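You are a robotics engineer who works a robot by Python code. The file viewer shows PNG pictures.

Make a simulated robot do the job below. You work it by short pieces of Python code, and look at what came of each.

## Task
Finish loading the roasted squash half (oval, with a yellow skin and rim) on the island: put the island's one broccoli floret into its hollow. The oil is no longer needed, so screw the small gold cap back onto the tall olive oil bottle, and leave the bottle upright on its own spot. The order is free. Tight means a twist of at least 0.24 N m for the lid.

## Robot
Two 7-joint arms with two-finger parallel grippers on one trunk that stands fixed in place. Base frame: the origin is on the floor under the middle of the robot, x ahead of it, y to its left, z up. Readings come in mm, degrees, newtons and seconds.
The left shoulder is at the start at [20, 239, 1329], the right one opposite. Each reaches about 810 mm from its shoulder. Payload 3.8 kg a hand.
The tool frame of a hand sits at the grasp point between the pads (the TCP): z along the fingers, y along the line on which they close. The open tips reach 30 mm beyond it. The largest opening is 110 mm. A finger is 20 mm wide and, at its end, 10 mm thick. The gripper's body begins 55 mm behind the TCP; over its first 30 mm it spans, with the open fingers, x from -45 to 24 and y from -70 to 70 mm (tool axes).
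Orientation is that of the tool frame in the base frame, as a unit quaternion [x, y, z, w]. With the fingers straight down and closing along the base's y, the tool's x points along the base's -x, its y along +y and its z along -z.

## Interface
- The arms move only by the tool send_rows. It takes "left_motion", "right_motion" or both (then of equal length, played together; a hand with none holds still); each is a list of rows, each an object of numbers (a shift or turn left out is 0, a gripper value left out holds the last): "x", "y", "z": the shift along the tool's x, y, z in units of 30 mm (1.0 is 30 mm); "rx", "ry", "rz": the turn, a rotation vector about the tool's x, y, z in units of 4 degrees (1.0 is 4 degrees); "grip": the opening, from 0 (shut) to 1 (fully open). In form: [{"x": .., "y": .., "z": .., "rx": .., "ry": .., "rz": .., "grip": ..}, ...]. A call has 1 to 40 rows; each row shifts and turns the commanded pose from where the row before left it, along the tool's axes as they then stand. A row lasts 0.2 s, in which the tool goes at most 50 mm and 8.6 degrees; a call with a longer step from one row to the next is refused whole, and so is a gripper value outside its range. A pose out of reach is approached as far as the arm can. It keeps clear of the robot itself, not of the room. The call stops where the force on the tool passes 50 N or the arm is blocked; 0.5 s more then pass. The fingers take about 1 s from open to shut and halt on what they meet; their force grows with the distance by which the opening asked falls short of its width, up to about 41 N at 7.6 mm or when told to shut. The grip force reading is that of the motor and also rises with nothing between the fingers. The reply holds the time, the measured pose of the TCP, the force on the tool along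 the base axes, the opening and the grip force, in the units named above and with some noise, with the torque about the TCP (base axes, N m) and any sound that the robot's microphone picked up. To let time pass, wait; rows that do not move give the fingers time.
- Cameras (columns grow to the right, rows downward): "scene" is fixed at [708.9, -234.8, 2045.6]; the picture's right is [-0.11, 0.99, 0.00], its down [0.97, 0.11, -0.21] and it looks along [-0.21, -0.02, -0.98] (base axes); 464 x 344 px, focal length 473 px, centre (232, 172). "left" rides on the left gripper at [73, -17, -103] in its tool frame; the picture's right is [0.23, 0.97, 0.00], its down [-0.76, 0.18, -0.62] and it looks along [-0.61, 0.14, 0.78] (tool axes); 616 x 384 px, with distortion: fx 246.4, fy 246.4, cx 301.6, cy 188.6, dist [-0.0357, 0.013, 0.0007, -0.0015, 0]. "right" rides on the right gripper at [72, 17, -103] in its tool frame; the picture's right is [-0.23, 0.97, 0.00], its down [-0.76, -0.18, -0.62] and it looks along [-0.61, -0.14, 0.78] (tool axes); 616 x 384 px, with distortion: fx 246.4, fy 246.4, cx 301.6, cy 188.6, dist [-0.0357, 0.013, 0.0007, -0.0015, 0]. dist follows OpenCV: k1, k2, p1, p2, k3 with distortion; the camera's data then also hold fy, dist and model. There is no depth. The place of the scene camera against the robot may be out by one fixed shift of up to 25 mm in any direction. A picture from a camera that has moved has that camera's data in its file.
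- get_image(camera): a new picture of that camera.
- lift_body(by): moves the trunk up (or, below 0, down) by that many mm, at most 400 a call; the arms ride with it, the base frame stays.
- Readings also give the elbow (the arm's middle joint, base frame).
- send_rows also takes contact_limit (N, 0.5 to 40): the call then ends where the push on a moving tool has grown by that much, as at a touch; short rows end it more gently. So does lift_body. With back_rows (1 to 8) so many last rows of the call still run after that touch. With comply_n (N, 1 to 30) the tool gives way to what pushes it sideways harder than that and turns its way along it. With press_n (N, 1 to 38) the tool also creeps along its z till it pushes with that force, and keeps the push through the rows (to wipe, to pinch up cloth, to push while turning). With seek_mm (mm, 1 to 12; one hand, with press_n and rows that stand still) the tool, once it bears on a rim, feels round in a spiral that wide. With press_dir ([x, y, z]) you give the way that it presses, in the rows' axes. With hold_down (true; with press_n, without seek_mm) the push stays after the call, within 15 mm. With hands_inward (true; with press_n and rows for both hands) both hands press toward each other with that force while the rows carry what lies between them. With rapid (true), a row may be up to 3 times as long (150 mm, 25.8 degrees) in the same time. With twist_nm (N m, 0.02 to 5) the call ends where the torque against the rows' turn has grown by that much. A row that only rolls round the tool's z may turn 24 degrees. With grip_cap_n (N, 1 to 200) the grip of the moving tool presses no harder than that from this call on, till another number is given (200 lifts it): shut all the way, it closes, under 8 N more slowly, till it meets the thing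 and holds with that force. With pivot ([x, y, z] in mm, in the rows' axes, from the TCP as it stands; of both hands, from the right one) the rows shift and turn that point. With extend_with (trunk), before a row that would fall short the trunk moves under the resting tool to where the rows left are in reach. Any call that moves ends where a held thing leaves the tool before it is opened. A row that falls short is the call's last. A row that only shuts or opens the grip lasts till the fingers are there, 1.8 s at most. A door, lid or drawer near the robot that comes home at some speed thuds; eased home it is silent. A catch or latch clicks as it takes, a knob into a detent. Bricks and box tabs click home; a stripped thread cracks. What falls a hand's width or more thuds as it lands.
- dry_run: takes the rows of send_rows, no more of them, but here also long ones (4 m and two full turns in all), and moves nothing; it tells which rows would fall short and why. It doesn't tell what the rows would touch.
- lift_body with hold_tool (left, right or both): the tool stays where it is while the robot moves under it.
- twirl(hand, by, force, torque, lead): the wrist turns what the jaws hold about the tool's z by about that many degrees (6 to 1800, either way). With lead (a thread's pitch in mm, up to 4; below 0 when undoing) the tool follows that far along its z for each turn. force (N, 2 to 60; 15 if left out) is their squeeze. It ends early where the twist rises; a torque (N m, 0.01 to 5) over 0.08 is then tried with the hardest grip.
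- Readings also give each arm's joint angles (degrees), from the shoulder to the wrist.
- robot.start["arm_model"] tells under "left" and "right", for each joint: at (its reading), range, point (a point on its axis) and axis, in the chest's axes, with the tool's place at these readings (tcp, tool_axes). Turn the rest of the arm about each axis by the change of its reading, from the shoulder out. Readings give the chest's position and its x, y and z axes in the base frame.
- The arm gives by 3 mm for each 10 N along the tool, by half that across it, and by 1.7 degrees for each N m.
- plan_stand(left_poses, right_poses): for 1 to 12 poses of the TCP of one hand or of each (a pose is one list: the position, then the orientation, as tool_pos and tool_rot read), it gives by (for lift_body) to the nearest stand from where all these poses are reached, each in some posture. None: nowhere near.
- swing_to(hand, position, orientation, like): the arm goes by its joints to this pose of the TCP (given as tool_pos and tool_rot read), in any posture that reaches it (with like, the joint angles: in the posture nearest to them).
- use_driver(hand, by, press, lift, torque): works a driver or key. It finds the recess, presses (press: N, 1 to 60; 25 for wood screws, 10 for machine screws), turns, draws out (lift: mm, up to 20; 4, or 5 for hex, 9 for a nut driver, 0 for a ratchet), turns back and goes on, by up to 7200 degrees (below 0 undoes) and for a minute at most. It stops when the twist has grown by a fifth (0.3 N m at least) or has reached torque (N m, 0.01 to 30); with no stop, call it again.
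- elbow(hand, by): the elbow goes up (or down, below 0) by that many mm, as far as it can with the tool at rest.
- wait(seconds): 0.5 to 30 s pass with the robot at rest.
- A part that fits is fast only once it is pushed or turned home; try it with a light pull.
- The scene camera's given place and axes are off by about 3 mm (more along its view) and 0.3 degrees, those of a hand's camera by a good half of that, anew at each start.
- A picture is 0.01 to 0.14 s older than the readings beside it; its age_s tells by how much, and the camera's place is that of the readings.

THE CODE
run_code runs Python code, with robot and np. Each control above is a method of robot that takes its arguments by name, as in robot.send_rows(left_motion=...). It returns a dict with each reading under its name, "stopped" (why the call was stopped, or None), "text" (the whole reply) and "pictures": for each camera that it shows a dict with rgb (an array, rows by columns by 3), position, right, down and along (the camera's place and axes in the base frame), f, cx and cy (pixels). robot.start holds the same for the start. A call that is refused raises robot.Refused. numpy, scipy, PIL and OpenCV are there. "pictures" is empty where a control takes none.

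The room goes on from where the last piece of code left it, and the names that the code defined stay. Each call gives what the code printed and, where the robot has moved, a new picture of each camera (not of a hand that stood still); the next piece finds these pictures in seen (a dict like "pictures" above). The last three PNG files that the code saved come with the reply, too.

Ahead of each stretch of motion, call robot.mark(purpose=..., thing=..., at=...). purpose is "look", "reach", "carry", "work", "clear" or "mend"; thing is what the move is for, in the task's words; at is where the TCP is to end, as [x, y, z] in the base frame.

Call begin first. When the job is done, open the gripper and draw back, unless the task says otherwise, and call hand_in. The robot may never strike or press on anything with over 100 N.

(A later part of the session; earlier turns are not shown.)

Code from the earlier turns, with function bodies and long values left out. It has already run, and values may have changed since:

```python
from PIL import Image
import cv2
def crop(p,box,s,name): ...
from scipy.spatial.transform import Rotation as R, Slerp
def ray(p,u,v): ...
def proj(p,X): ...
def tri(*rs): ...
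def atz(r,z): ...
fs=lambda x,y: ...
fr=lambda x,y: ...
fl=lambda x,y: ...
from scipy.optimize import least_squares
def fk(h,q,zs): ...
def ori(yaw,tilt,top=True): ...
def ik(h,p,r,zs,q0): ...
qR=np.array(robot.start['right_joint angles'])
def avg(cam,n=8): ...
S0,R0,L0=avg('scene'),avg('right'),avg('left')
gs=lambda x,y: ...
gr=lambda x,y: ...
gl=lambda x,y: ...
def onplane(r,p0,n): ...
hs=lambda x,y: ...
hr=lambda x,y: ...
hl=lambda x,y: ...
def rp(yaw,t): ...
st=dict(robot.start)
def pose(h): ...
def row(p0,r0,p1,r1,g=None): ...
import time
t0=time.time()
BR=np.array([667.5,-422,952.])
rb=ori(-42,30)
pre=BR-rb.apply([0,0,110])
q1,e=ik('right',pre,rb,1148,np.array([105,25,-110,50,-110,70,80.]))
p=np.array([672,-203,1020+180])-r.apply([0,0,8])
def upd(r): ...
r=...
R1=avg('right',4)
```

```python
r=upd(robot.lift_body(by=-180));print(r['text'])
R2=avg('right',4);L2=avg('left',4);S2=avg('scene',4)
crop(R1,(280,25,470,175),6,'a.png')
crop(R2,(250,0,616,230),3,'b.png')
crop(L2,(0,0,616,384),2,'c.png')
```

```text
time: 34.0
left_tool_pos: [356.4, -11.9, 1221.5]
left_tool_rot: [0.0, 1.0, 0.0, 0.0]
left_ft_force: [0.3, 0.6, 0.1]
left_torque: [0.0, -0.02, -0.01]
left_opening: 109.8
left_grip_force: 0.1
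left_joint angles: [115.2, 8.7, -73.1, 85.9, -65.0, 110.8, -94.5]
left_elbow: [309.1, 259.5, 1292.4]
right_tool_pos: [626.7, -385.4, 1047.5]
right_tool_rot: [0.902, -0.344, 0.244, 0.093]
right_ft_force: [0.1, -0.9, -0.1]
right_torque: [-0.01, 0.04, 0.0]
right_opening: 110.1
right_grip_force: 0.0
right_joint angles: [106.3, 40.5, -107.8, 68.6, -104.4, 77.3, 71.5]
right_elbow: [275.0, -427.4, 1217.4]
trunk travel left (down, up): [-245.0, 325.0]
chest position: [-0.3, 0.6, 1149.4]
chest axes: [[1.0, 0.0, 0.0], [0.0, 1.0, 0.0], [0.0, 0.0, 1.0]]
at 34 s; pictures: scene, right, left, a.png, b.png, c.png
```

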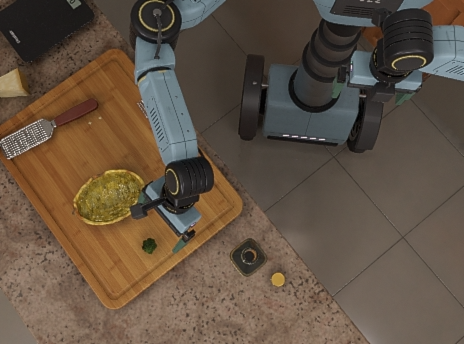

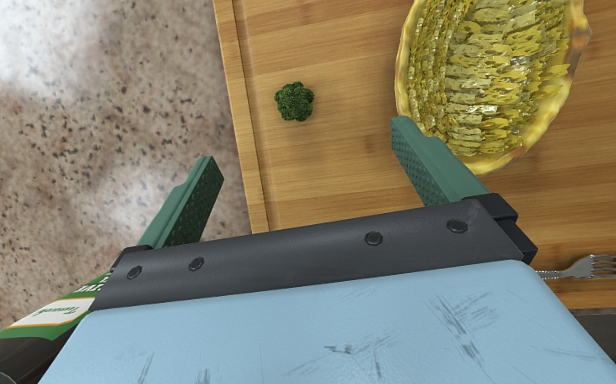

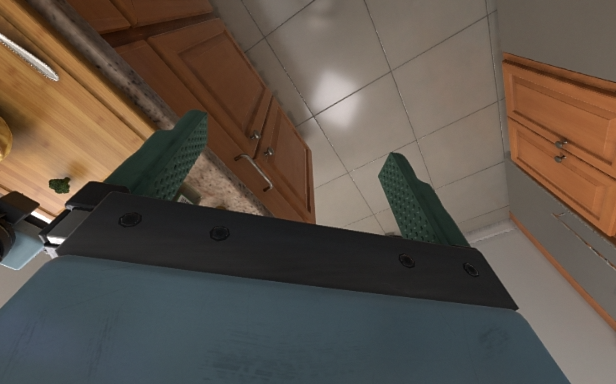

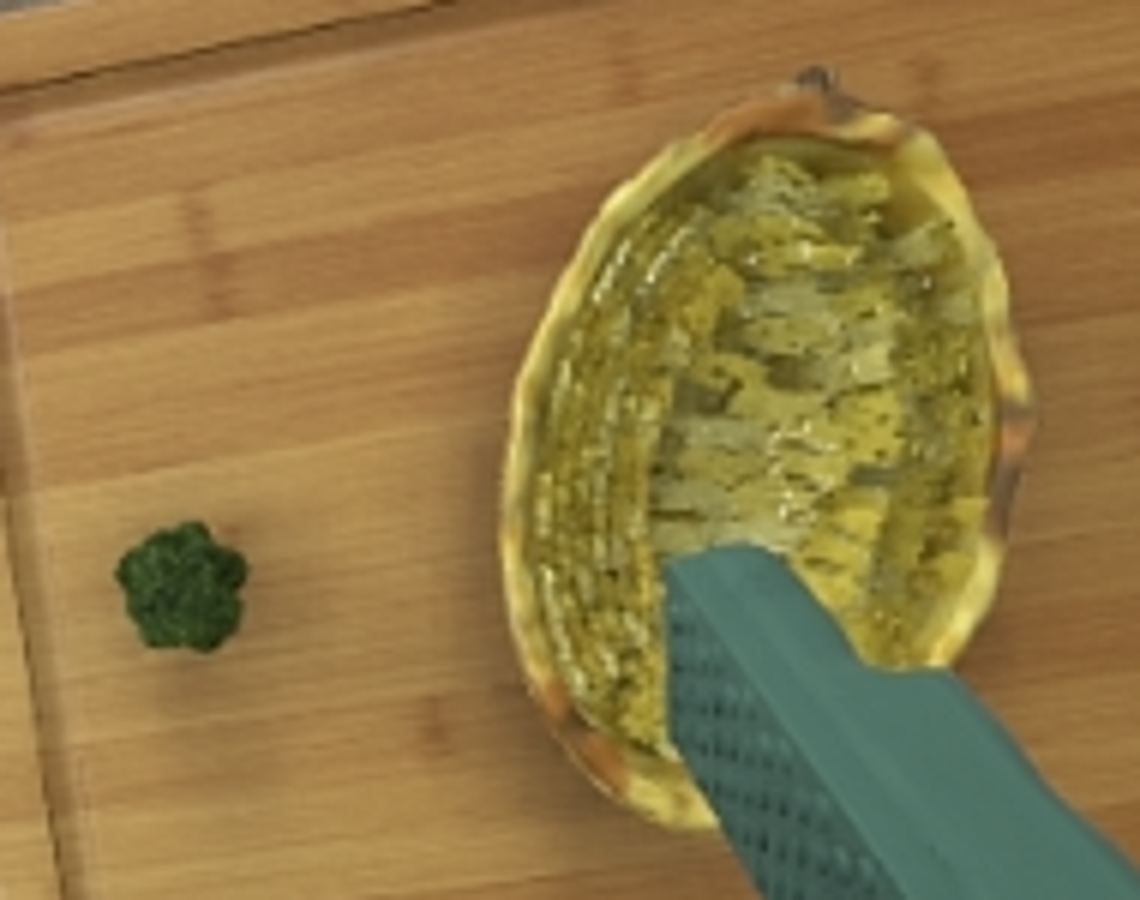

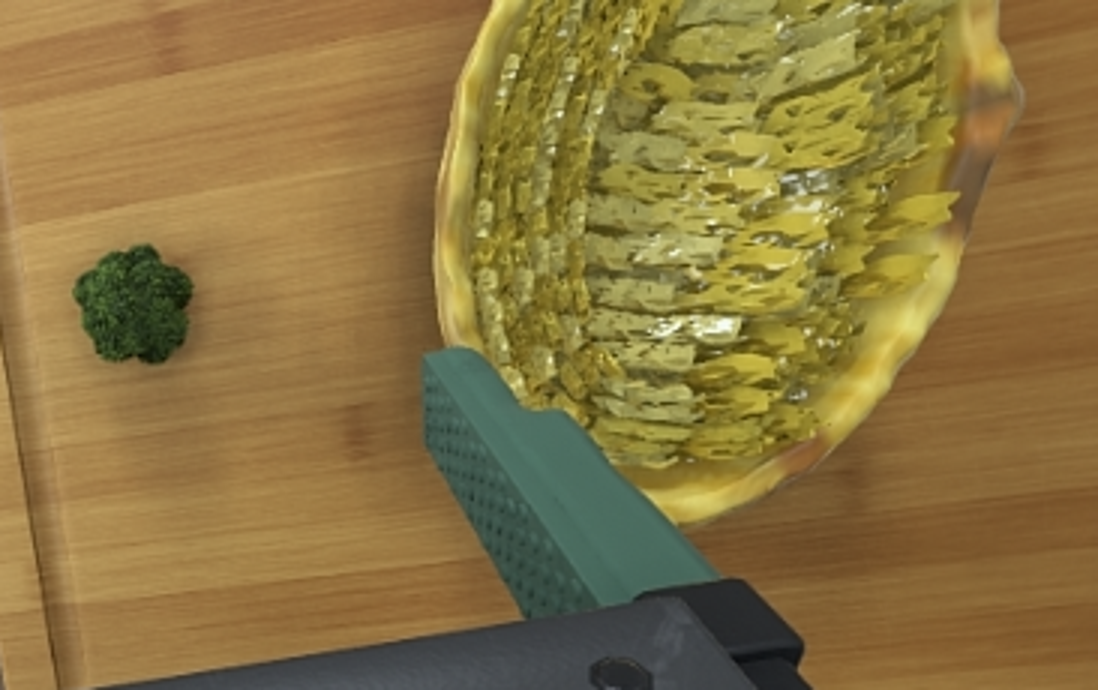

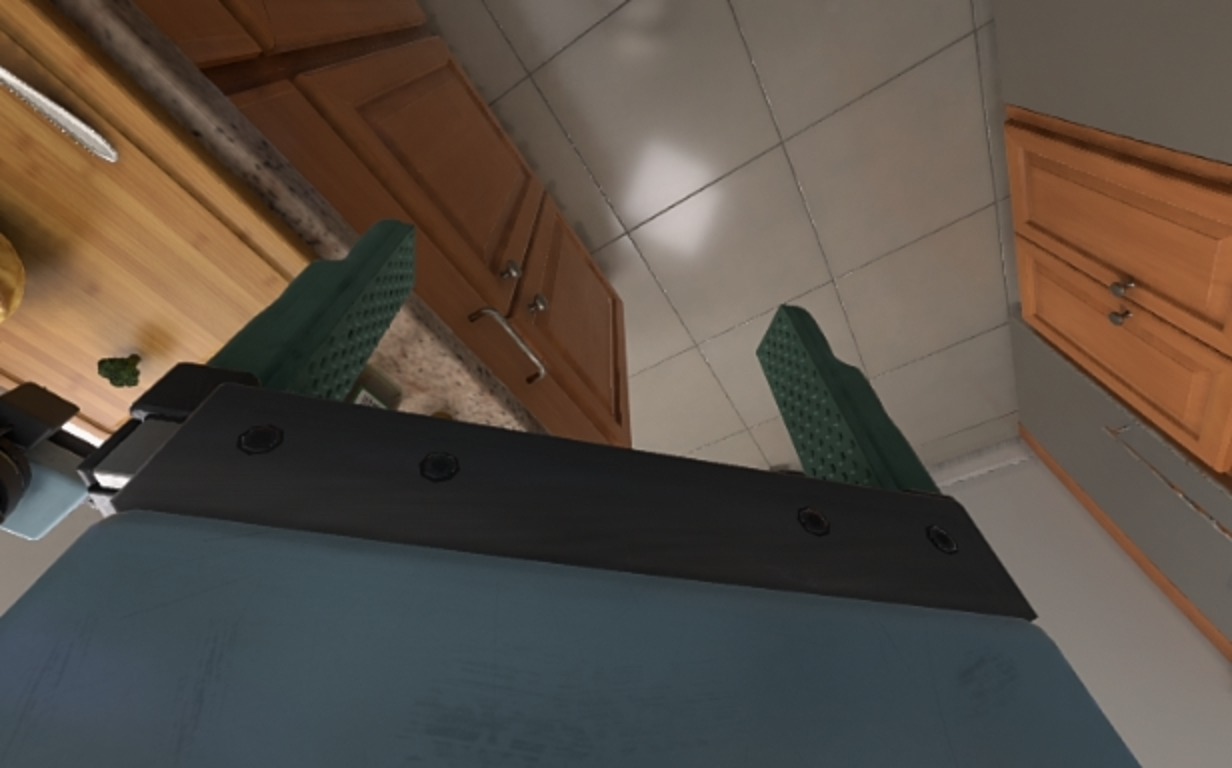

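```python
a1=lambda x,y:ray(R1,280+x/6-.5,25+y/6-.5)
a2=lambda x,y:ray(R2,250+x/3-.5,0+y/3-.5)
print('broc',tri(a1(181,588),a2(133,305),hr(781,474),hl(917,672),ray(L2,59,186)),atz(a2(133,305),955))
print('knot',tri(a1(432,725),a2(357,432),hr(683,238),hl(855,400)),tri(a1(432,725),a2(357,432),hr(683,238)))
print('width',atz(a2(73,295),955),atz(a2(193,288),955))
print('hollow',tri(a1(700,395),a2(620,112)),tri(a1(875,475),a2(805,180)),tri(a1(800,372),a2(735,80)))
print('rim',[atz(a1(*c),990) for c in [(800,100),(680,828),(505,450),(1020,490)]])
# plane sweep for the hollow's floor
def patch(p,c,z,h=16):
    g=np.mgrid[-h:h:1.,-h:h:1.].reshape(2,-1).T+c
    uv=proj(p,np.c_[g,np.full(len(g),z)]).astype(np.float32).reshape(2*h,2*h,2)
    im=cv2.remap(p['rgb'].astype(np.float32),uv[...,0],uv[...,1],cv2.INTER_LINEAR)
    im=cv2.GaussianBlur(im,(0,0),1.2);im-=im.mean((0,1));return im/np.linalg.norm(im)
for c in ([563,-518],[555,-500],[572,-540]):
    zs=np.arange(925,1000,2.)
    for A,Bq in ((R1,R2),(R1,R0)):
        sc=[(patch(A,c,z)*patch(Bq,c,z)).sum() for z in zs];print(c,zs[np.argmax(sc)],max(sc))
crop(L2,(30,160,90,210),14,'a.png')
print(proj(L2,[[668,-422,z] for z in (925,935,945,955,965)]))
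```

```text
broc (array([ 671.2, -420.1,  955.1]), [4.8, 3.8, 2.9, 2.5, 3.5]) [ 673.3 -416.9  955. ]
knot (array([ 596.2, -432.4,  928.7]), [4.0, 3.3, 1.9, 5.4]) (array([ 597.8, -431.5,  924.4]), [1.9, 1.9, 3.0])
width [ 689.3 -409.   955. ] [ 662.1 -430.7  955. ]
hollow (array([ 598. , -532.3,  954.6]), [0.3, 0.3]) (array([ 553.5, -537.9,  967.3]), [0.3, 0.3]) (array([ 582.7, -546.1,  966.5]), [0.7, 0.7])
rim [array([ 622.9, -582.2,  990. ]), array([ 541.2, -442.1,  990. ]), array([ 628.4, -485.7,  990. ]), array([ 530.1, -546.3,  990. ])]
[563, -518] 961.0 0.5915434
[563, -518] 977.0 0.20304966
[555, -500] 977.0 0.3282948
[555, -500] 987.0 0.13560937
[572, -540] 959.0 0.6245731
[572, -540] 975.0 0.32070434
[[ 70.92111151 176.37696694]
 [ 67.25894258 179.28983763]
 [ 63.47512611 182.29666905]
 [ 59.56283232 185.40220781]
 [ 55.5146194  188.61156225]]
at 34 s; pictures: a.png
```

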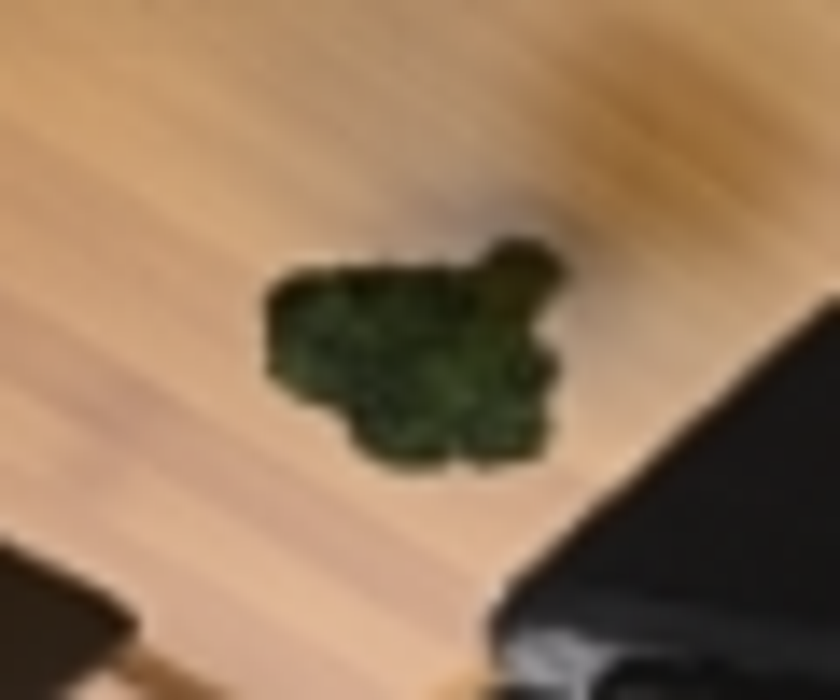

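```python
def over(p,box,s,name,pts=(),cols=None):
    im=Image.fromarray(p['rgb']).crop(box)
    im=np.array(im.resize((im.width*s,im.height*s),Image.BICUBIC))
    for i,X in enumerate(pts):
        for u,v in proj(p,X):
            cv2.circle(im,(int(round((u+.5-box[0])*s-.5)),int(round((v+.5-box[1])*s-.5))),2,[(255,0,0),(0,255,255),(255,0,255),(0,0,255)][i%4],-1)
    Image.fromarray(im).save(name)
tips=np.array([[x,y,z] for x in(-10,0,10) for y in(-55,55) for z in(30,20,0,-20)])
p,r=pose('right');over(R2,(160,95,470,250),5,'a.png',[p+r.apply(tips)])
print(r.inv().apply(R2['position']-p),r.inv().apply(R2['along']))
p,r=pose('left');over(L2,(130,90,440,245),5,'b.png',[p+r.apply(tips)])
print(r.inv().apply(L2['position']-p),r.inv().apply(L2['along']))
```

```text
[  71.44353851   15.28220772 -103.96267327] [-0.60891591 -0.14131774  0.78048256]
[  73.825  -17.8   -104.9  ] [-0.6065  0.1409  0.7825]
at 34 s; pictures: a.png, b.png
```

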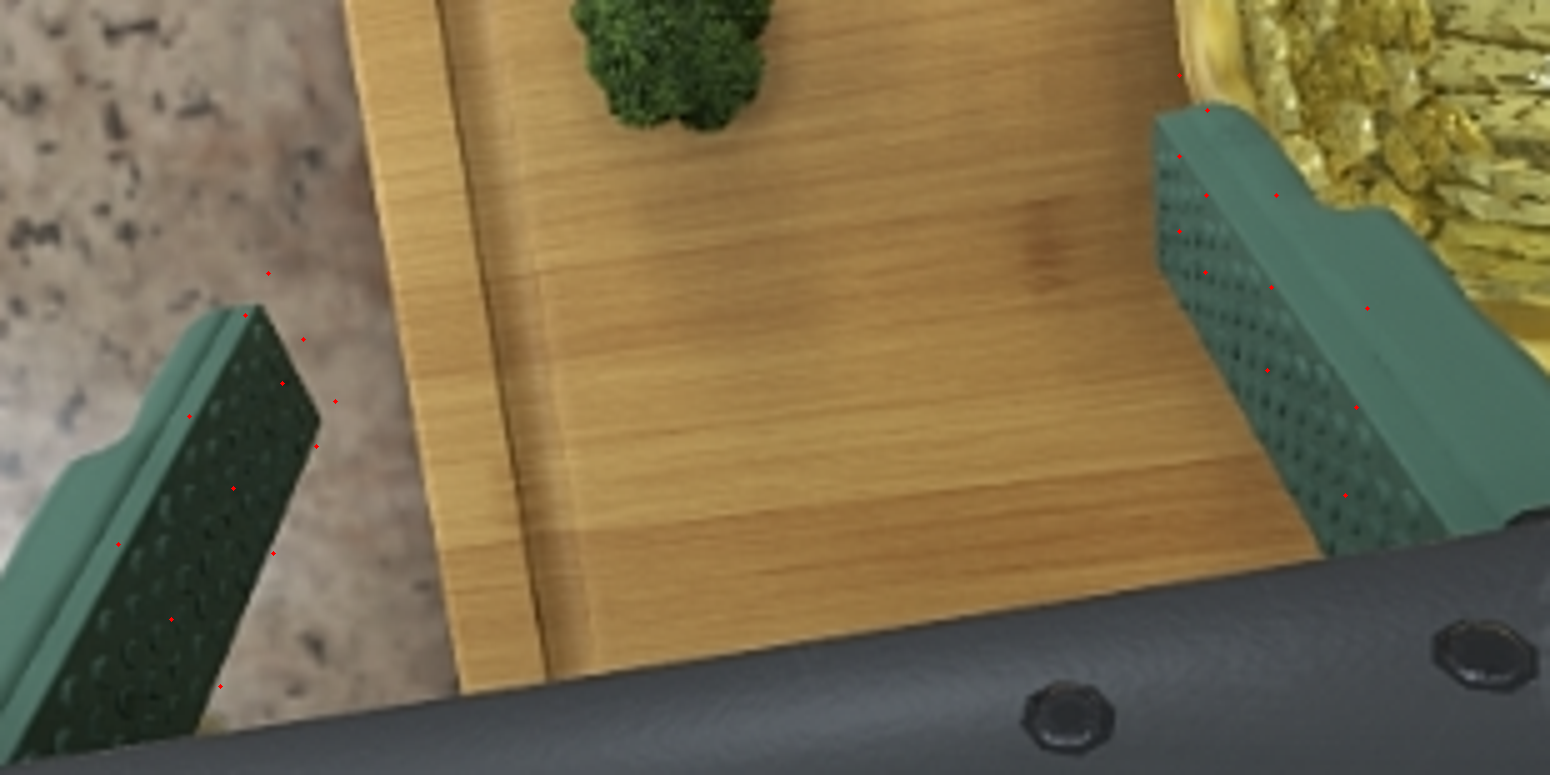

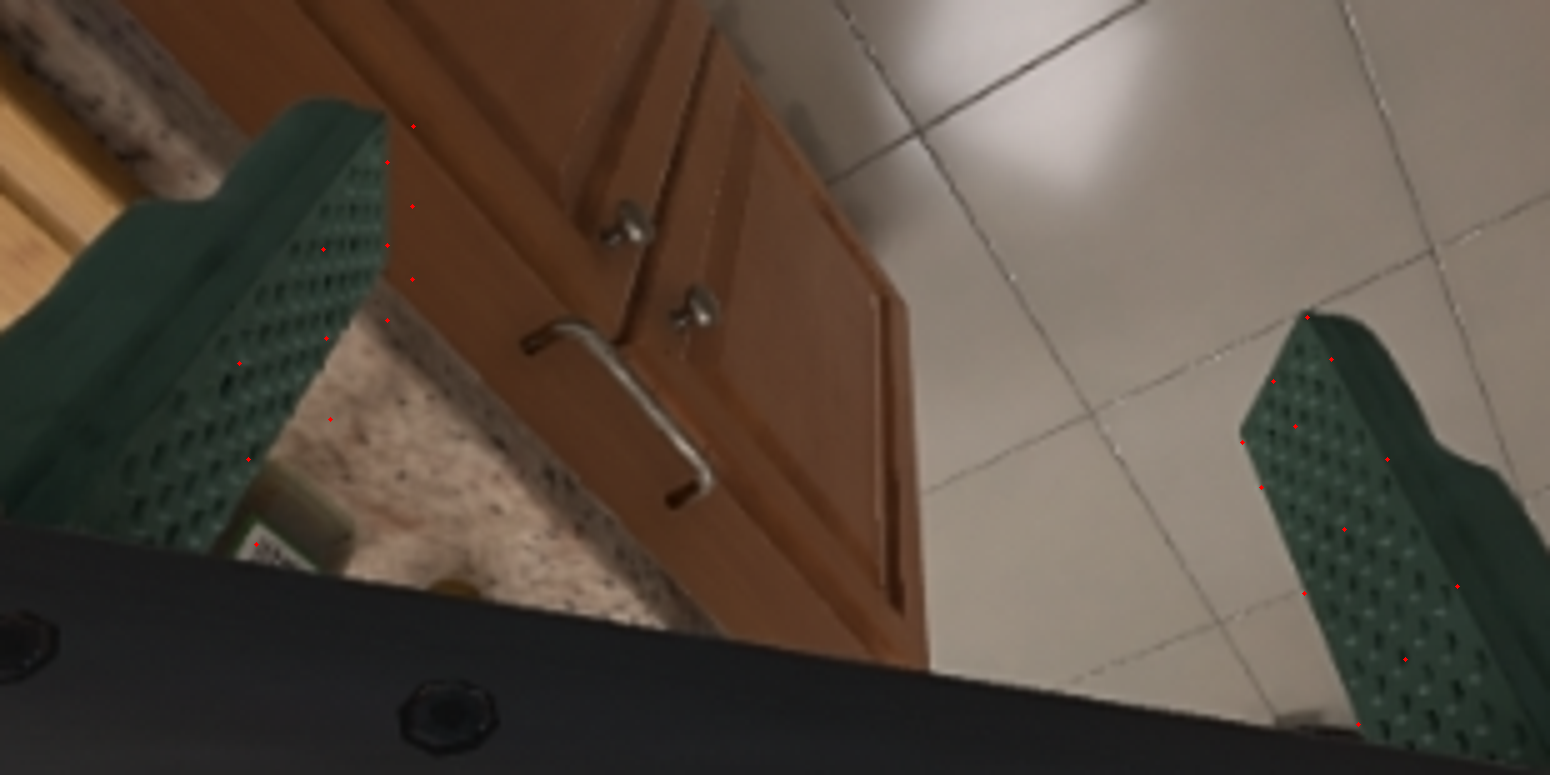

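```python
def camR(p): return np.stack([p['right'],p['down'],p['along']],1)
MOUNT={'right':pose('right')[1].inv().as_matrix()@camR(R2),'left':pose('left')[1].inv().as_matrix()@camR(L2)}
def fix(p,h,d=None):
    d=DEL[h] if d is None else d
    q=dict(p);C=camR(p);T=C@MOUNT[h].T
    q['position']=p['position']+T@d[:3]
    if len(d)>3:
        C=C@R.from_rotvec(np.radians(d[3:6])).as_matrix();q['right'],q['down'],q['along']=C.T
    return q
DEL={};TIP={}
for h,pic,o,px in (('right',R2,(160,95),[(260,305),(322,422),(1154,120),(1158,268)]),('left',L2,(130,90),[(387,112),(387,268),(1306,311),(1240,432)])):
    uv=np.array(px)/5-.5+o;p,r=pose(h)
    X=p+r.apply([[10,-55,30],[-10,-55,30],[10,55,30],[-10,55,30]])
    s=least_squares(lambda d:(proj(fix(pic,h,d),X)-uv).ravel(),np.zeros(3));DEL[h]=s.x;print(h,s.x.round(2),s.fun.round(1));TIP[h]=(pic,X,uv)
c=lambda p,u,v,h='right':ray(fix(p,h),u,v)
print('broc',tri(c(R1,280+181/6-.5,25+588/6-.5),c(R2,250+133/3-.5,305/3-.5),c(R0,297.6,194.9),c(L0,917/8-.5,58+672/8-.5,'left'),c(L2,59,186,'left')))
print('knot',tri(c(R1,280+432/6-.5,25+725/6-.5),c(R2,250+357/3-.5,432/3-.5),c(R0,287.8,171.3),c(L0,855/8-.5,58+400/8-.5,'left')))
print('stem',tri(c(L2,30+527/14-.5,160+268/14-.5,'left'),(np.array([671,-421,0.]),np.array([0,0,1.]))))
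print('rim',[atz(c(R1,280+x/6-.5,25+y/6-.5),990) for x,y in [(800,100),(680,828),(505,450),(1020,490)]])
```

```text
right [3.83 3.01 0.47] [-0.1  0.2  0.7  1.6 -0.1 -1.1 -0.4 -0.5]
left [-2.42  2.2   2.56] [ 0.  -0.2  0.1  0.1 -0.1 -0.7 -0.1  0.8]
broc (array([ 674.9, -422.3,  947.8]), [1.9, 1.0, 4.5, 0.5, 2.8])
knot (array([ 597.6, -434.9,  921.9]), [2.0, 0.4, 3.5, 2.9])
stem (array([ 670.8, -421.2,  930.5]), [0.3, 0.3])
rim [array([ 623.6, -587.6,  990. ]), array([ 541.5, -446.9,  990. ]), array([ 629.1, -490.6,  990. ]), array([ 530.3, -551.5,  990. ])]
at 34 s; pictures: none, as the robot has not moved
```

```python
DEL={'right':np.r_[DEL['right'][:3],0,0,0],'left':np.r_[DEL['left'][:3],0,0,0],'scene':np.zeros(6)}
MOUNT['scene']=camR(S0)
def gmask(h):
    m=np.ones((384,616),np.uint8)
    if h=='right':
        cv2.fillPoly(m,[np.array([(20,384),(85,300),(115,240),(135,238),(170,183),(198,150),(215,150),(230,180),(208,235),(412,203),(386,150),(386,110),(412,110),(495,188),(525,205),(545,255),(616,370),(616,384)])],0)
    elif h=='left':
        cv2.fillPoly(m,[np.array([(0,384),(0,185),(85,178),(100,175),(150,128),(185,104),(213,104),(213,148),(182,198),(390,228),(373,178),(388,146),(408,148),(440,185),(478,245),(530,310),(590,384)])],0)
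    else: m=np.ones((344,464),np.uint8)
    return m
def rect(p,h,z,mask=None,x0=250,x1=950,y0=-800,y1=100):
    g=np.mgrid[x0:x1:1.,y0:y1:1.];sh=g.shape[1:];g=g.reshape(2,-1).T
    X=np.c_[g,np.full(len(g),z)];q=fix(p,h)
    uv=proj(q,X).astype(np.float32).reshape(*sh,2)
    ok=(((X-q['position'])@q['along'])/np.linalg.norm(X-q['position'],axis=1)>.5).reshape(sh)
    im=cv2.remap(p['rgb'],uv[...,0],uv[...,1],cv2.INTER_CUBIC)
    m=cv2.remap(gmask(h) if mask is None else mask,uv[...,0],uv[...,1],cv2.INTER_NEAREST)*ok
    return im,m
views=[(S0,'scene',None),(R0,'right',None),(L0,'left',None),(R1,'right',None),(R2,'right',None),(L2,'left',None)]
ims=[rect(p,h,912,m) for p,h,m in views]
Image.fromarray(np.vstack([np.hstack([i*m[...,None] for i,m in ims[k:k+3]]) for k in (0,3)])).resize((1800,933)).save('a.png')
```

```text
at 34 s; pictures: a.png
```

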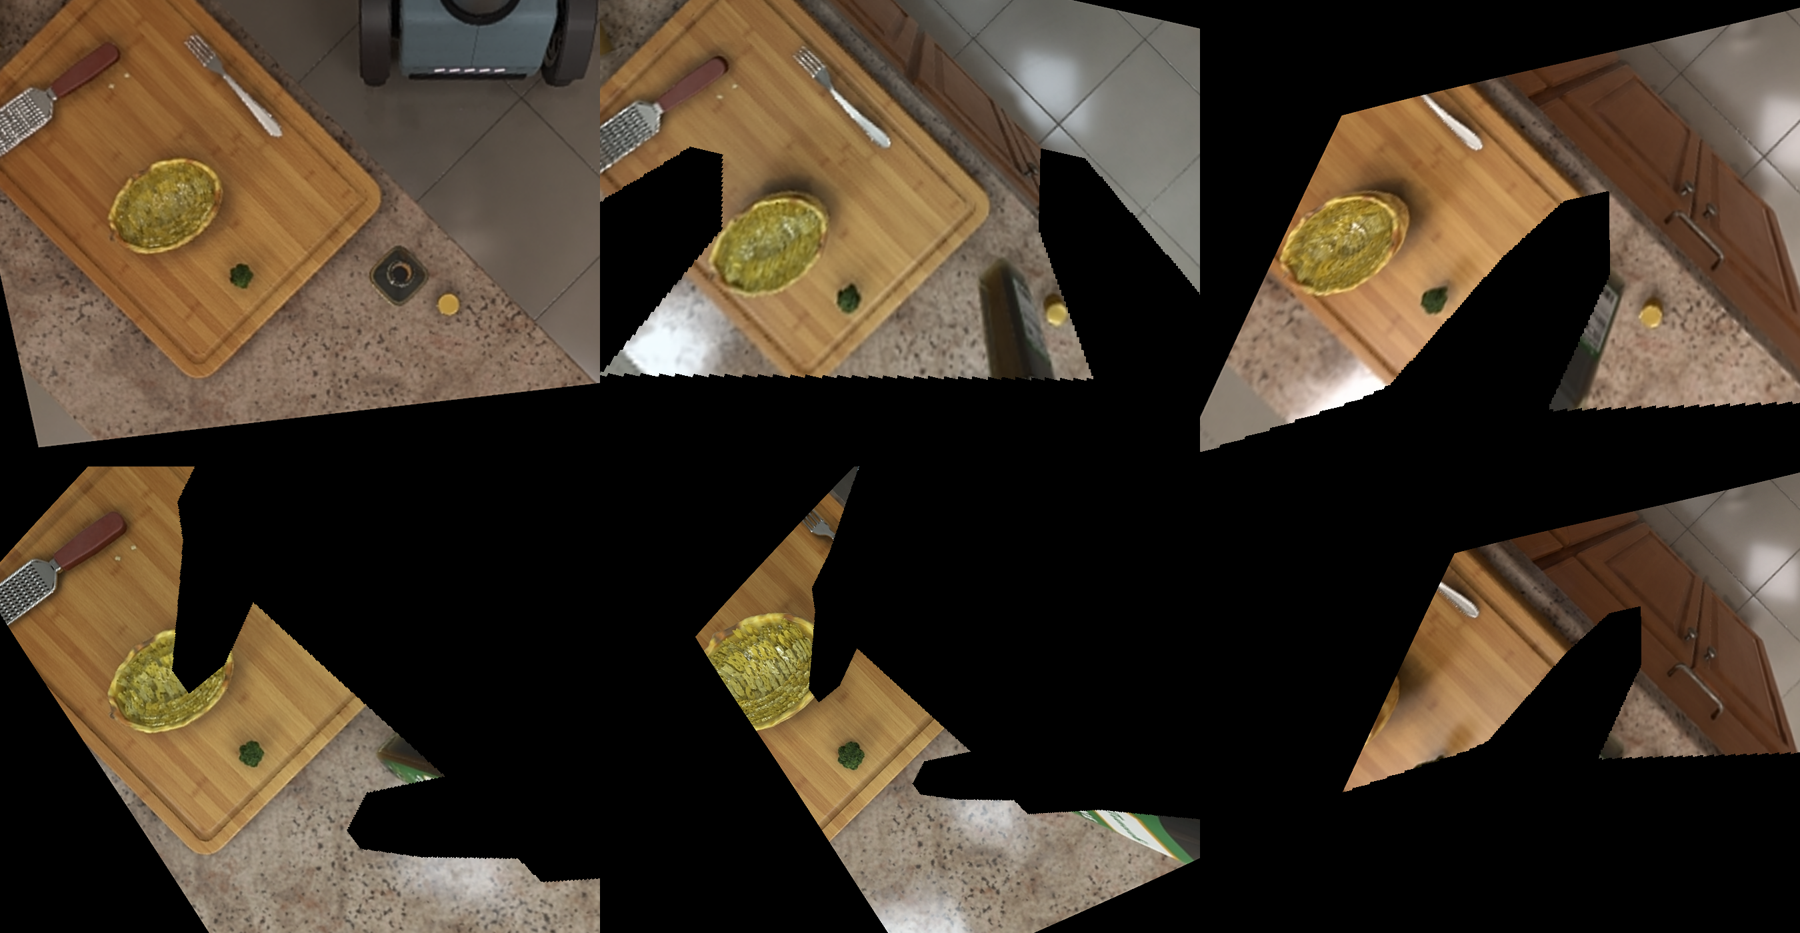

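```python
ZP=np.array([912.,926.])
def region(k):
    m=np.zeros((700,900),np.uint8);f=lambda a:(np.array(a)*1.5).astype(np.int32)
    if k==0:
        cv2.fillPoly(m,[f([(0,200),(195,395),(395,220),(595,390),(599,466),(120,466),(0,330)])],1)
    else:
        cv2.fillPoly(m,[f([(100,10),(190,60),(280,150),(310,140),(360,195),(195,355),(20,170),(130,70)])],1)
        cv2.ellipse(m,(250,335),(105,110),0,0,360,0,-1);cv2.circle(m,(365,432),45,0,-1)
    return m
def prep(im):
    g=np.log(im.astype(np.float32).mean(2)+20);return cv2.GaussianBlur(g,(0,0),1.5)-cv2.GaussianBlur(g,(0,0),7)
def matches(views,hw=18,sr=12):
    M=[]
    for k in (0,1):
        reg=region(k);I=[]
        for p,h,m in views:
            im,mm=rect(p,h,ZP[k],m);I.append((prep(im),cv2.erode((mm*reg).astype(np.uint8),np.ones((2*hw+5,2*hw+5)))))
        for i in range(len(views)):
            for j in range(i+1,len(views)):
                ok=I[i][1]&I[j][1]
                for a in range(35,665,18):
                    for b in range(35,865,18):
                        if not ok[a,b]:continue
                        cc=cv2.matchTemplate(I[j][0][a-hw-sr:a+hw+sr+1,b-hw-sr:b+hw+sr+1],I[i][0][a-hw:a+hw+1,b-hw:b+hw+1],cv2.TM_CCOEFF_NORMED)
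                        u,v=np.unravel_index(cc.argmax(),cc.shape)
                        if cc[u,v]<.72 or min(u,v)<1 or max(u,v)>2*sr-1:continue
                        H=np.array([[cc[u+1,v]+cc[u-1,v]-2*cc[u,v],(cc[u+1,v+1]+cc[u-1,v-1]-cc[u+1,v-1]-cc[u-1,v+1])/4],[0,cc[u,v+1]+cc[u,v-1]-2*cc[u,v]]]);H[1,0]=H[0,1]
                        if np.linalg.eigvalsh(H).max()>-.02:continue
                        d=np.array([u-sr,v-sr])-np.linalg.solve(H,[(cc[u+1,v]-cc[u-1,v])/2,(cc[u,v+1]-cc[u,v-1])/2])
                        X=np.array([250+a,-800+b,ZP[k]])
                        M.append((i,j,k,*proj(fix(*views[i][:2]),X)[0],*proj(fix(*views[j][:2]),X+[*d,0])[0]))
    return np.array(M)
def nrm(p,uv):
    if 'dist' in p:
        K=np.array([[p['f'],0,p['cx']],[0,p['fy'],p['cy']],[0,0,1]]);n=cv2.undistortPoints(uv.reshape(-1,1,2).copy(),K,np.array(p['dist']))[:,0]
    else:n=(uv-[p['cx'],p['cy']])/p['f']
    return np.c_[n,np.ones(len(n))]
def ba(views,M):
    global ZP
    N=np.zeros((len(M),2,3));idx=M[:,:2].astype(int);kk=M[:,2].astype(int);nv=len(views)
    for v,(p,h,_) in enumerate(views):
        for s in (0,1):
            w=idx[:,s]==v
            if w.any():N[w,s]=nrm(p,M[w,3+2*s:5+2*s])
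    def f(x):
        D={'right':x[:6],'left':x[6:12],'scene':x[12:18]};z=x[18:20][kk];e=x[20:].reshape(nv,6)
        Q=[fix(p,h,D[h]+e[v]) for v,(p,h,_) in enumerate(views)];C=np.array([camR(q) for q in Q]);O=np.array([q['position'] for q in Q])
        d=np.einsum('nsij,nsj->nsi',C[idx],N);X=O[idx]+d*((z[:,None]-O[idx][...,2])/d[...,2])[...,None]
        res=[(X[:,0]-X[:,1])[:,:2].ravel()/.8]
        for h in ('right','left'):
            pic,Xt,uv=TIP[h];res+=[(proj(fix(pic,h,D[h]),Xt)-uv).ravel()/1.,D[h]/[2.5,2.5,2.5,.3,.3,.3]]
        res+=[D['scene']/[12,12,12,.4,.4,.4],(e/[.3,.3,.3,.05,.05,.05]).ravel()]
        return np.concatenate(res)
    s=least_squares(f,np.r_[DEL['right'],DEL['left'],DEL['scene'],ZP,np.zeros(6*nv)],loss='soft_l1')
    DEL.update(right=s.x[:6],left=s.x[6:12],scene=s.x[12:18]);ZP=s.x[18:20]
    print(len(M),'med',np.median(abs(s.fun[:2*len(M)]))*.8,{k:v.round(2) for k,v in DEL.items()},ZP)
for it in range(2):
    M=matches(views);ba(views,M)
print(np.unique(M[:,:3],axis=0,return_counts=True))
print('broc',tri(c(R1,280+181/6-.5,25+588/6-.5),c(R2,250+133/3-.5,305/3-.5),c(R0,297.6,194.9),c(L0,917/8-.5,58+672/8-.5,'left'),c(L2,59,186,'left')))
print('cap',tri(c(S0,220+699/12-.5,228+620/12-.5,'scene'),c(R0,345+608/12-.5,155+341/12-.5),c(L0,165+841/12-.5,135+438/12-.5,'left')))
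print('rim',[atz(c(R1,280+x/6-.5,25+y/6-.5),987) for x,y in [(800,100),(680,828),(505,450),(1020,490)]])
for cc in ([563,-518],[580,-520],[572,-540],[590,-540]):
    zs=np.arange(925,1000,1.)
    for A,Bq in ((R1,R2),(R1,R0)):
        sc=[(patch(fix(A,'right'),cc,z)*patch(fix(Bq,'right'),cc,z)).sum() for z in zs];print(cc,zs[np.argmax(sc)],max(sc))
```

```text
398 med 0.08486485628725404 {'right': array([ 2.96,  2.56,  1.26, -0.17,  0.09, -0.09]), 'left': array([-1.68,  2.41,  2.34, -0.18,  0.03,  0.06]), 'scene': array([10.87,  7.28, -8.39,  0.09,  0.12,  0.02])} [906.88332709 927.29228447]
522 med 0.10748415895358221 {'right': array([ 2.67,  2.48,  1.31, -0.12,  0.11, -0.03]), 'left': array([-2.01,  2.42,  2.46, -0.15,  0.03,  0.11]), 'scene': array([ 4.06, 11.35, -9.01, -0.23, -0.13,  0.06])} [906.47596584 926.60144834]
(array([[0., 1., 0.],
       [0., 1., 1.],
       [0., 2., 0.],
       [0., 2., 1.],
       [0., 3., 0.],
       [0., 3., 1.],
       [0., 4., 0.],
       [0., 4., 1.],
       [0., 5., 1.],
       [1., 2., 0.],
       [1., 2., 1.],
       [1., 3., 0.],
       [1., 3., 1.],
       [1., 4., 0.],
       [1., 4., 1.],
       [1., 5., 1.],
       [2., 3., 1.],
       [2., 4., 0.],
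       [2., 4., 1.],
       [2., 5., 1.],
       [3., 4., 0.],
       [3., 4., 1.],
       [3., 5., 1.],
       [4., 5., 1.]]), array([48, 22, 67, 13, 61, 17, 71,  3,  6,  9, 13, 28, 14, 17,  4,  5,  5,
       25,  3,  6, 78,  3,  2,  2]))
broc (array([ 674. , -420.9,  949.7]), [1.3, 0.5, 3.0, 0.2, 2.2])
cap (array([ 714.8, -119.7,  925. ]), [1.0, 2.8, 2.0])
rim [array([ 622.7, -587.4,  987. ]), array([ 540.1, -446.2,  987. ]), array([ 628.1, -490.1,  987. ]), array([ 529. , -551.4,  987. ])]
[563, -518] 959.0 0.5422529
[563, -518] 972.0 0.313222
[580, -520] 960.0 0.74193215
[580, -520] 960.0 0.5461389
[572, -540] 964.0 0.6925956
[572, -540] 964.0 0.24074212
[590, -540] 961.0 0.79607105
[590, -540] 949.0 0.47295105
at 34 s; pictures: none, as the robot has not moved
```

```python
from scipy.interpolate import PchipInterpolator
from scipy.spatial.transform import RotationSpline
def path(h,wps,n=None,v=30,w=6,g=None,start=None):
    p0,r0=start or pose(h)
    Ps=np.array([p0]+[np.array(a[0],float) for a in wps]);Rs=R.concatenate([r0]+[a[1] for a in wps])
    seg=np.maximum(np.linalg.norm(np.diff(Ps,axis=0),axis=1)/v,np.degrees((Rs[:-1].inv()*Rs[1:]).magnitude())/w)+1e-6
    T=np.r_[0,np.cumsum(seg)];n=n or max(1,int(np.ceil(T[-1]*1.15)))
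    s=np.linspace(0,1,n+1);s=(.45*s+.55*(3*s**2-2*s**3))*T[-1];s[-1]=T[-1]
    PP=PchipInterpolator(T,Ps)(s);RR=Slerp(T,Rs)(s)
    path.last=(PP,RR)
    return [row(PP[i],RR[i],PP[i+1],RR[i+1],g) for i in range(n)]
def show(r,hs=('right',)):
    print('stopped:',r['stopped'])
    for h in hs:
        z=pose(h)[1].apply([0,0,1])
        print(h,r[h+'_tool_pos'],'yaw %.1f tilt %.1f'%(np.degrees(np.arctan2(z[1],z[0])),np.degrees(np.arccos(-z[2]))),'F',r[h+'_ft_force'],'T',r[h+'_torque'],'open',r[h+'_opening'],r[h+'_grip_force'],r[h+'_joint angles'])
    for l in r['text'].split('\n'):
        if not l.startswith(('left_','right_','chest','trunk','time')):print('  ',l)
def go(**k):
    r=upd(robot.send_rows(**k));show(r,[h for h in('left','right') if h+'_motion' in k]);return r
BR=np.array([674,-421,951.]);tb=BR-rb.apply([0,0,16])
rows=path('right',[(tb,rb)],v=22,g=0.56)
print(robot.dry_run(right_motion=rows)['text'])
robot.mark(purpose='reach',thing='broccoli floret',at=tb.round(1).tolist())
go(right_motion=rows)
R3=avg('right',3)
over(fix(R3,'right'),(200,90,420,230),5,'a.png',[[BR]])
```

```text
every row is in reach
stopped: None
right [667.2, -412.3, 963.4] yaw -42.6 tilt 29.9 F [0.7, 0.0, 0.0] T [-0.02, 0.0, 0.03] open 61.5 0.0 [94.9, 33.5, -107.2, 49.0, -104.2, 66.7, 63.8]
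   right joints allow a turn about the tool's z of: [110.0, -230.0]
at 40 s; pictures: scene, right, a.png
```

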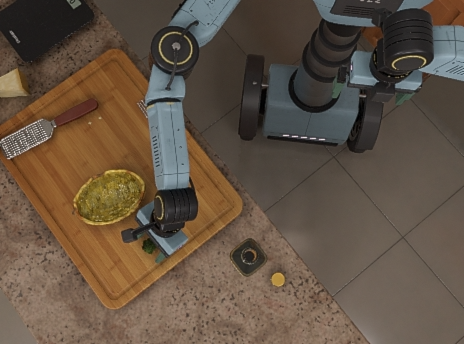

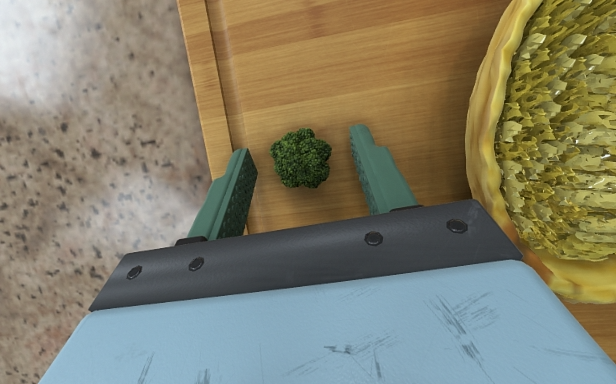

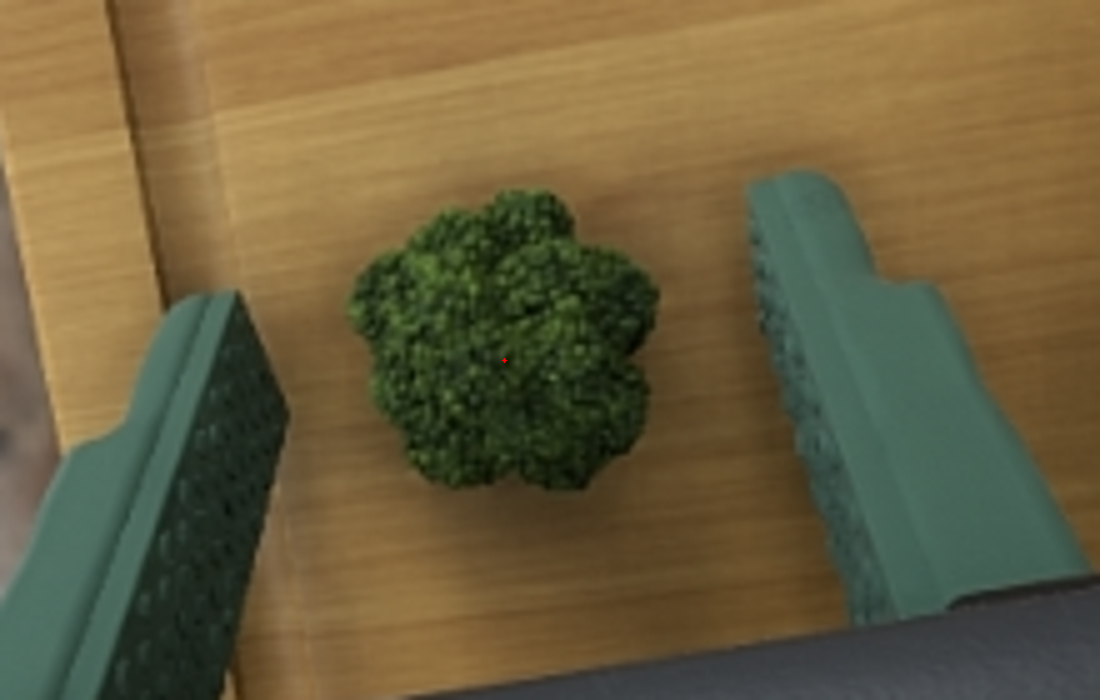

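```python
r=robot.get_image(camera='right');print(r['text'])
print(R3['position'],r['pictures']['right']['position'],seen['right']['position'])
CAMT={'right':np.array([71.44,15.28,-103.96]),'left':np.array([73.8,-17.8,-104.9])}
def tcp_of(p,h):
    T=camR(p)@MOUNT[h].T;return p['position']-T@CAMT[h],R.from_matrix(T)
R3=avg('right',3)
X=tri(c(R3,300.5,157.5),c(R2,250+133/3-.5,305/3-.5),c(R1,280+181/6-.5,25+588/6-.5));print(X)
p,r=tcp_of(R3,'right');print(p,r.inv().apply(X[0]-p))
```

```text
taken
[ 665.2 -432.9 1089.7] [ 665.2 -433.1 1089.7] [ 665.2 -433.  1089.7]
(array([ 676.6, -421.7,  939.6]), [0.5, 0.3, 0.2])
[ 668.16326293 -415.32521639  963.92862751] [-3.06855704 -0.9900623  26.33063328]
at 43 s; pictures: none, as the robot has not moved
```

```python
def sync(h,n=3):
    p=avg(h,n);P_,R_=tcp_of(p,h);st[h+'_tool_pos']=P_;st[h+'_tool_rot']=R_.as_quat();return p
r=go(right_motion=[{'grip':0}],grip_cap_n=8)
```

```text
stopped: None
right [667.2, -412.7, 963.5] yaw -42.6 tilt 29.9 F [-0.2, 0.5, 0.3] T [0.0, -0.01, -0.02] open 33.5 7.3 [94.9, 33.5, -107.2, 48.9, -104.2, 66.7, 63.8]
   right joints allow a turn about the tool's z of: [110.0, -230.0]
at 49 s; pictures: scene, right
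```

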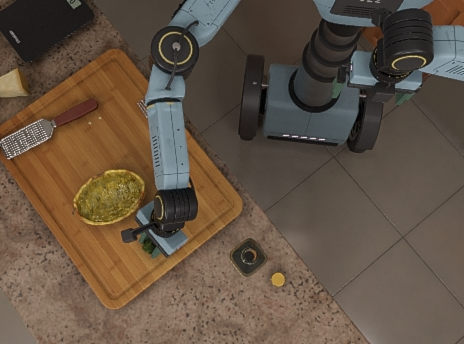

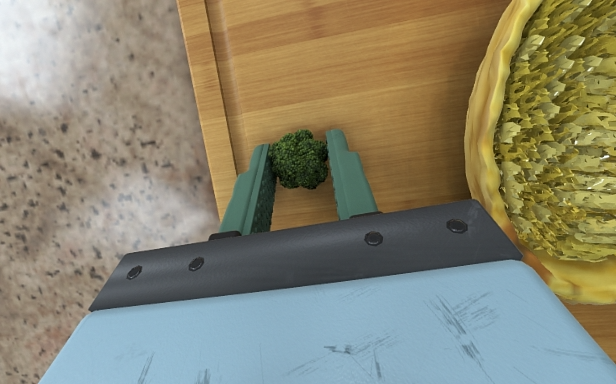

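```python
def yt(r):
    z=r.apply([0,0,1]);y=r.apply([0,1,0]);return np.degrees([np.arctan2(z[1],z[0]),np.arccos(-z[2]),np.arcsin(y[2])]).round(2)
R4=avg('right',4)
p,r_=tcp_of(R4,'right');print(p,yt(r_),pose('right')[0],yt(pose('right')[1]))
p,r_=pose('right');print(r_.inv().apply(R4['position']-p), np.degrees(R.from_matrix((r_.as_matrix()@MOUNT['right']).T@camR(R4)).as_rotvec()))
print(r['text'])
def gm(h,extra=None):
    m=gmask(h)
    if h=='right':cv2.fillPoly(m,[np.array([(165,245),(205,140),(385,110),(430,210)])],0)
    if h=='left':cv2.fillPoly(m,[np.array([(170,205),(210,105),(390,140),(430,245)])],0)
    return m
def locate(p,h,m,refs):
    vs=[(p,h,m)];MM=[]
    A=[];Bp=[]
    for rf in refs:
        M=matches([vs[0],rf])
        for mm in M:
            A.append(mm[3:5]);o,d=ray(fix(rf[0],rf[1]),*mm[5:7]);Bp.append(o+d*(ZP[int(mm[2])]-o[2])/d[2])
    A=np.array(A);Bp=np.array(Bp)
    s=least_squares(lambda e:np.r_[(proj(fix(p,h,DEL[h]+e),Bp)-A).ravel()/.4,e/[3,3,3,.5,.5,.5]],np.zeros(6),loss='soft_l1')
    print(len(A),s.x.round(2),np.median(abs(s.fun))*.4);return s.x
locate(R4,'right',gm('right'),[views[3],views[4]])
```

```text
[ 668.15058301 -415.32521639  963.92862751] [-42.41  30.05   0.07] [ 667.2 -412.7  963.5] [-42.56  29.87   0.11]
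[  73.48301725   16.65393035 -103.29323686] [ 0.15678548 -0.06052676 -0.1050025 ]
time: 49.2
left_tool_pos: [356.5, -11.9, 1221.0]
left_tool_rot: [0.0, 1.0, 0.0, 0.0]
left_ft_force: [-0.3, 0.2, 1.0]
left_mean force: [0.04, 0.09, 0.02]
left_torque: [0.04, 0.0, 0.0]
left_opening: 109.8
left_grip_force: 0.0
left_joint angles: [115.1, 8.7, -73.1, 85.9, -65.0, 110.8, -94.5]
left_elbow: [309.1, 259.5, 1292.4]
right_tool_pos: [667.2, -412.7, 963.5]
right_tool_rot: [0.901, -0.349, 0.24, 0.094]
right_ft_force: [-0.2, 0.5, 0.3]
right_mean force: [-0.16, 0.13, 0.02]
right_torque: [0.0, -0.01, -0.02]
right_opening: 33.5
right_grip_force: 7.3
right_joint angles: [94.9, 33.5, -107.2, 48.9, -104.2, 66.7, 63.8]
right_elbow: [303.4, -391.9, 1163.7]
right joints allow a turn about the tool's z of: [110.0, -230.0]
trunk travel left (down, up): [-245.0, 325.0]
chest position: [-0.3, 0.6, 1149.3]
chest axes: [[1.0, 0.0, 0.0], [0.0, 1.0, 0.0], [0.0, 0.0, 1.0]]
97 [-1.19  0.08 -1.58  0.2  -0.02  0.02] 0.389879789466292
at 53 s; pictures: none, as the robot has not moved
```

```python
rs=ori(-42,26)
ts=np.array([580,-519,992.])-rs.apply([2,0,16])
p0=pose('right')[0]
rows=path('right',[(p0+[-4,-4,50],rb),([636,-452,1052],ori(-42,29)),([ts[0]+14,ts[1]+14,1048],rs),(ts,rs)],v=28)
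print(len(rows),robot.dry_run(right_motion=rows)['text'])
robot.mark(purpose='carry',thing='broccoli floret',at=(ts-[0,0,10]).round(1).tolist())
go(right_motion=rows)
R5=avg('right',3)
crop(R5,(150,40,460,260),4,'a.png')
for cc in ([580,-520],[595,-545],[560,-550]):
    zs=np.arange(925,1000,1.)
    sc=[(patch(fix(R5,'right'),cc,z,10)*patch(fix(R2,'right'),cc,z,10)).sum() for z in zs];print(cc,zs[np.argmax(sc)],max(sc))
```

```text
10 every row is in reach
stopped: None
right [574.7, -512.4, 1005.3] yaw -41.7 tilt 26.0 F [-0.1, -0.6, 1.5] T [0.02, -0.04, -0.03] open 33.4 6.5 [104.2, 56.9, -108.2, 71.2, -102.7, 72.1, 58.6]
   right joints allow a turn about the tool's z of: [110.0, -230.0]
[580, -520] 931.0 0.24713522
[595, -545] 960.0 0.65994
[560, -550] 945.0 0.24241391
at 59 s; pictures: scene, right, a.png
```

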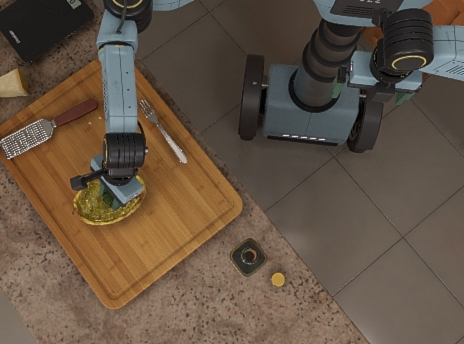

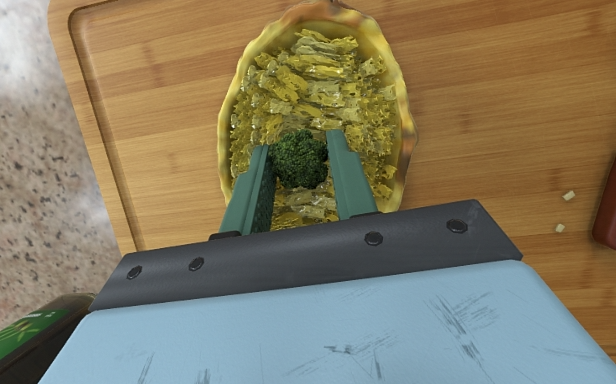

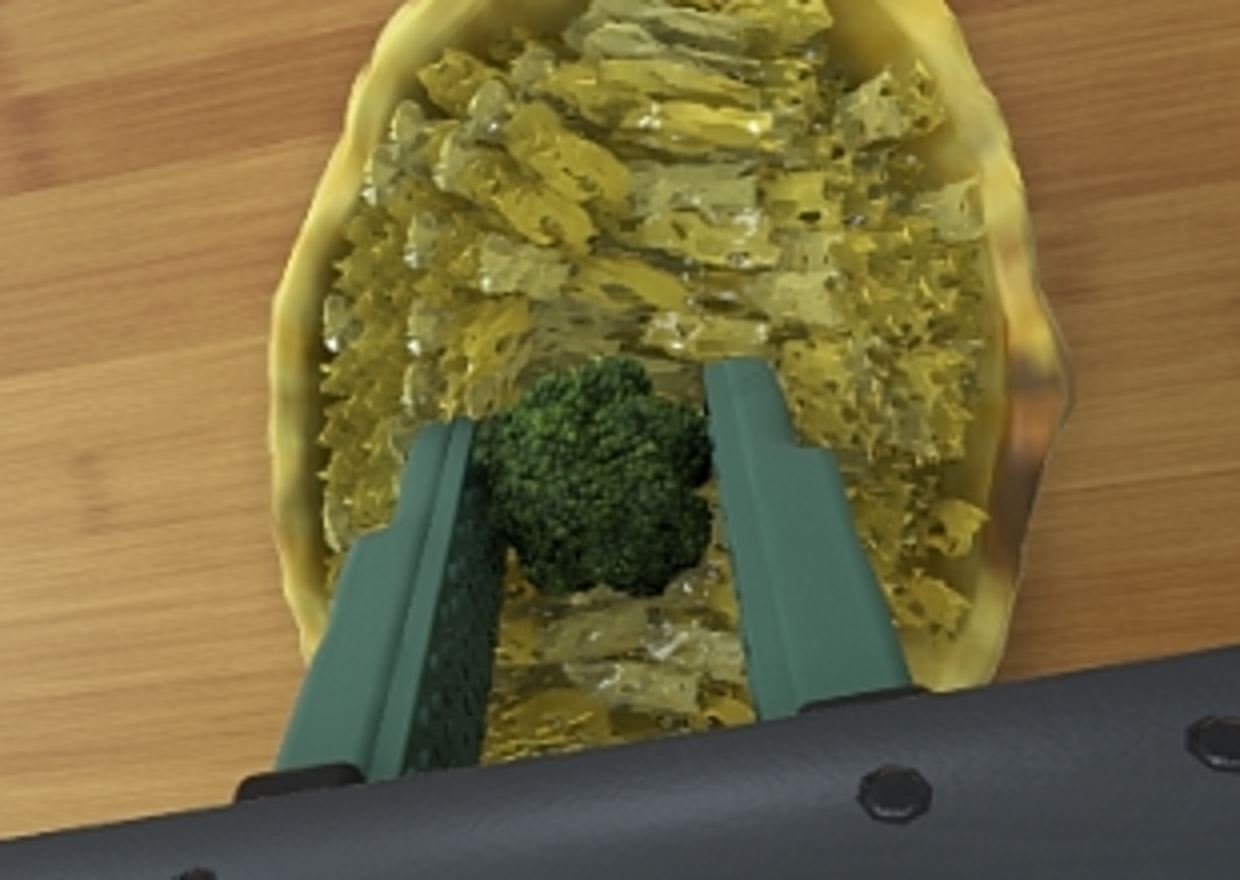

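```python
def line(h,d,n,g=None):
    p,r=pose(h);return [row(p,r,p+np.array(d)/n,r,g) for _ in range(n)]
r=go(right_motion=line('right',[-1,-1,-22],11),contact_limit=1.5)
R6=avg('right',3);crop(R6,(150,40,460,260),4,'a.png')
```

```text
stopped: stopped in row 8 (right hand): the force on the tool changed by as much as was asked; the commanded pose now lies on the row's line, as far along as the tool got
right [573.9, -516.8, 995.5] yaw -42.0 tilt 26.0 F [0.6, 0.4, 0.7] T [0.04, 0.01, 0.01] open 33.4 6.7 [102.9, 57.2, -108.2, 70.7, -103.0, 70.8, 58.5]
   right joints allow a turn about the tool's z of: [110.0, -230.0]
   stopped in row 8 (right hand): the force on the tool changed by as much as was asked; the commanded pose now lies on the row's line, as far along as the tool got
at 65 s; pictures: scene, right, a.png
```

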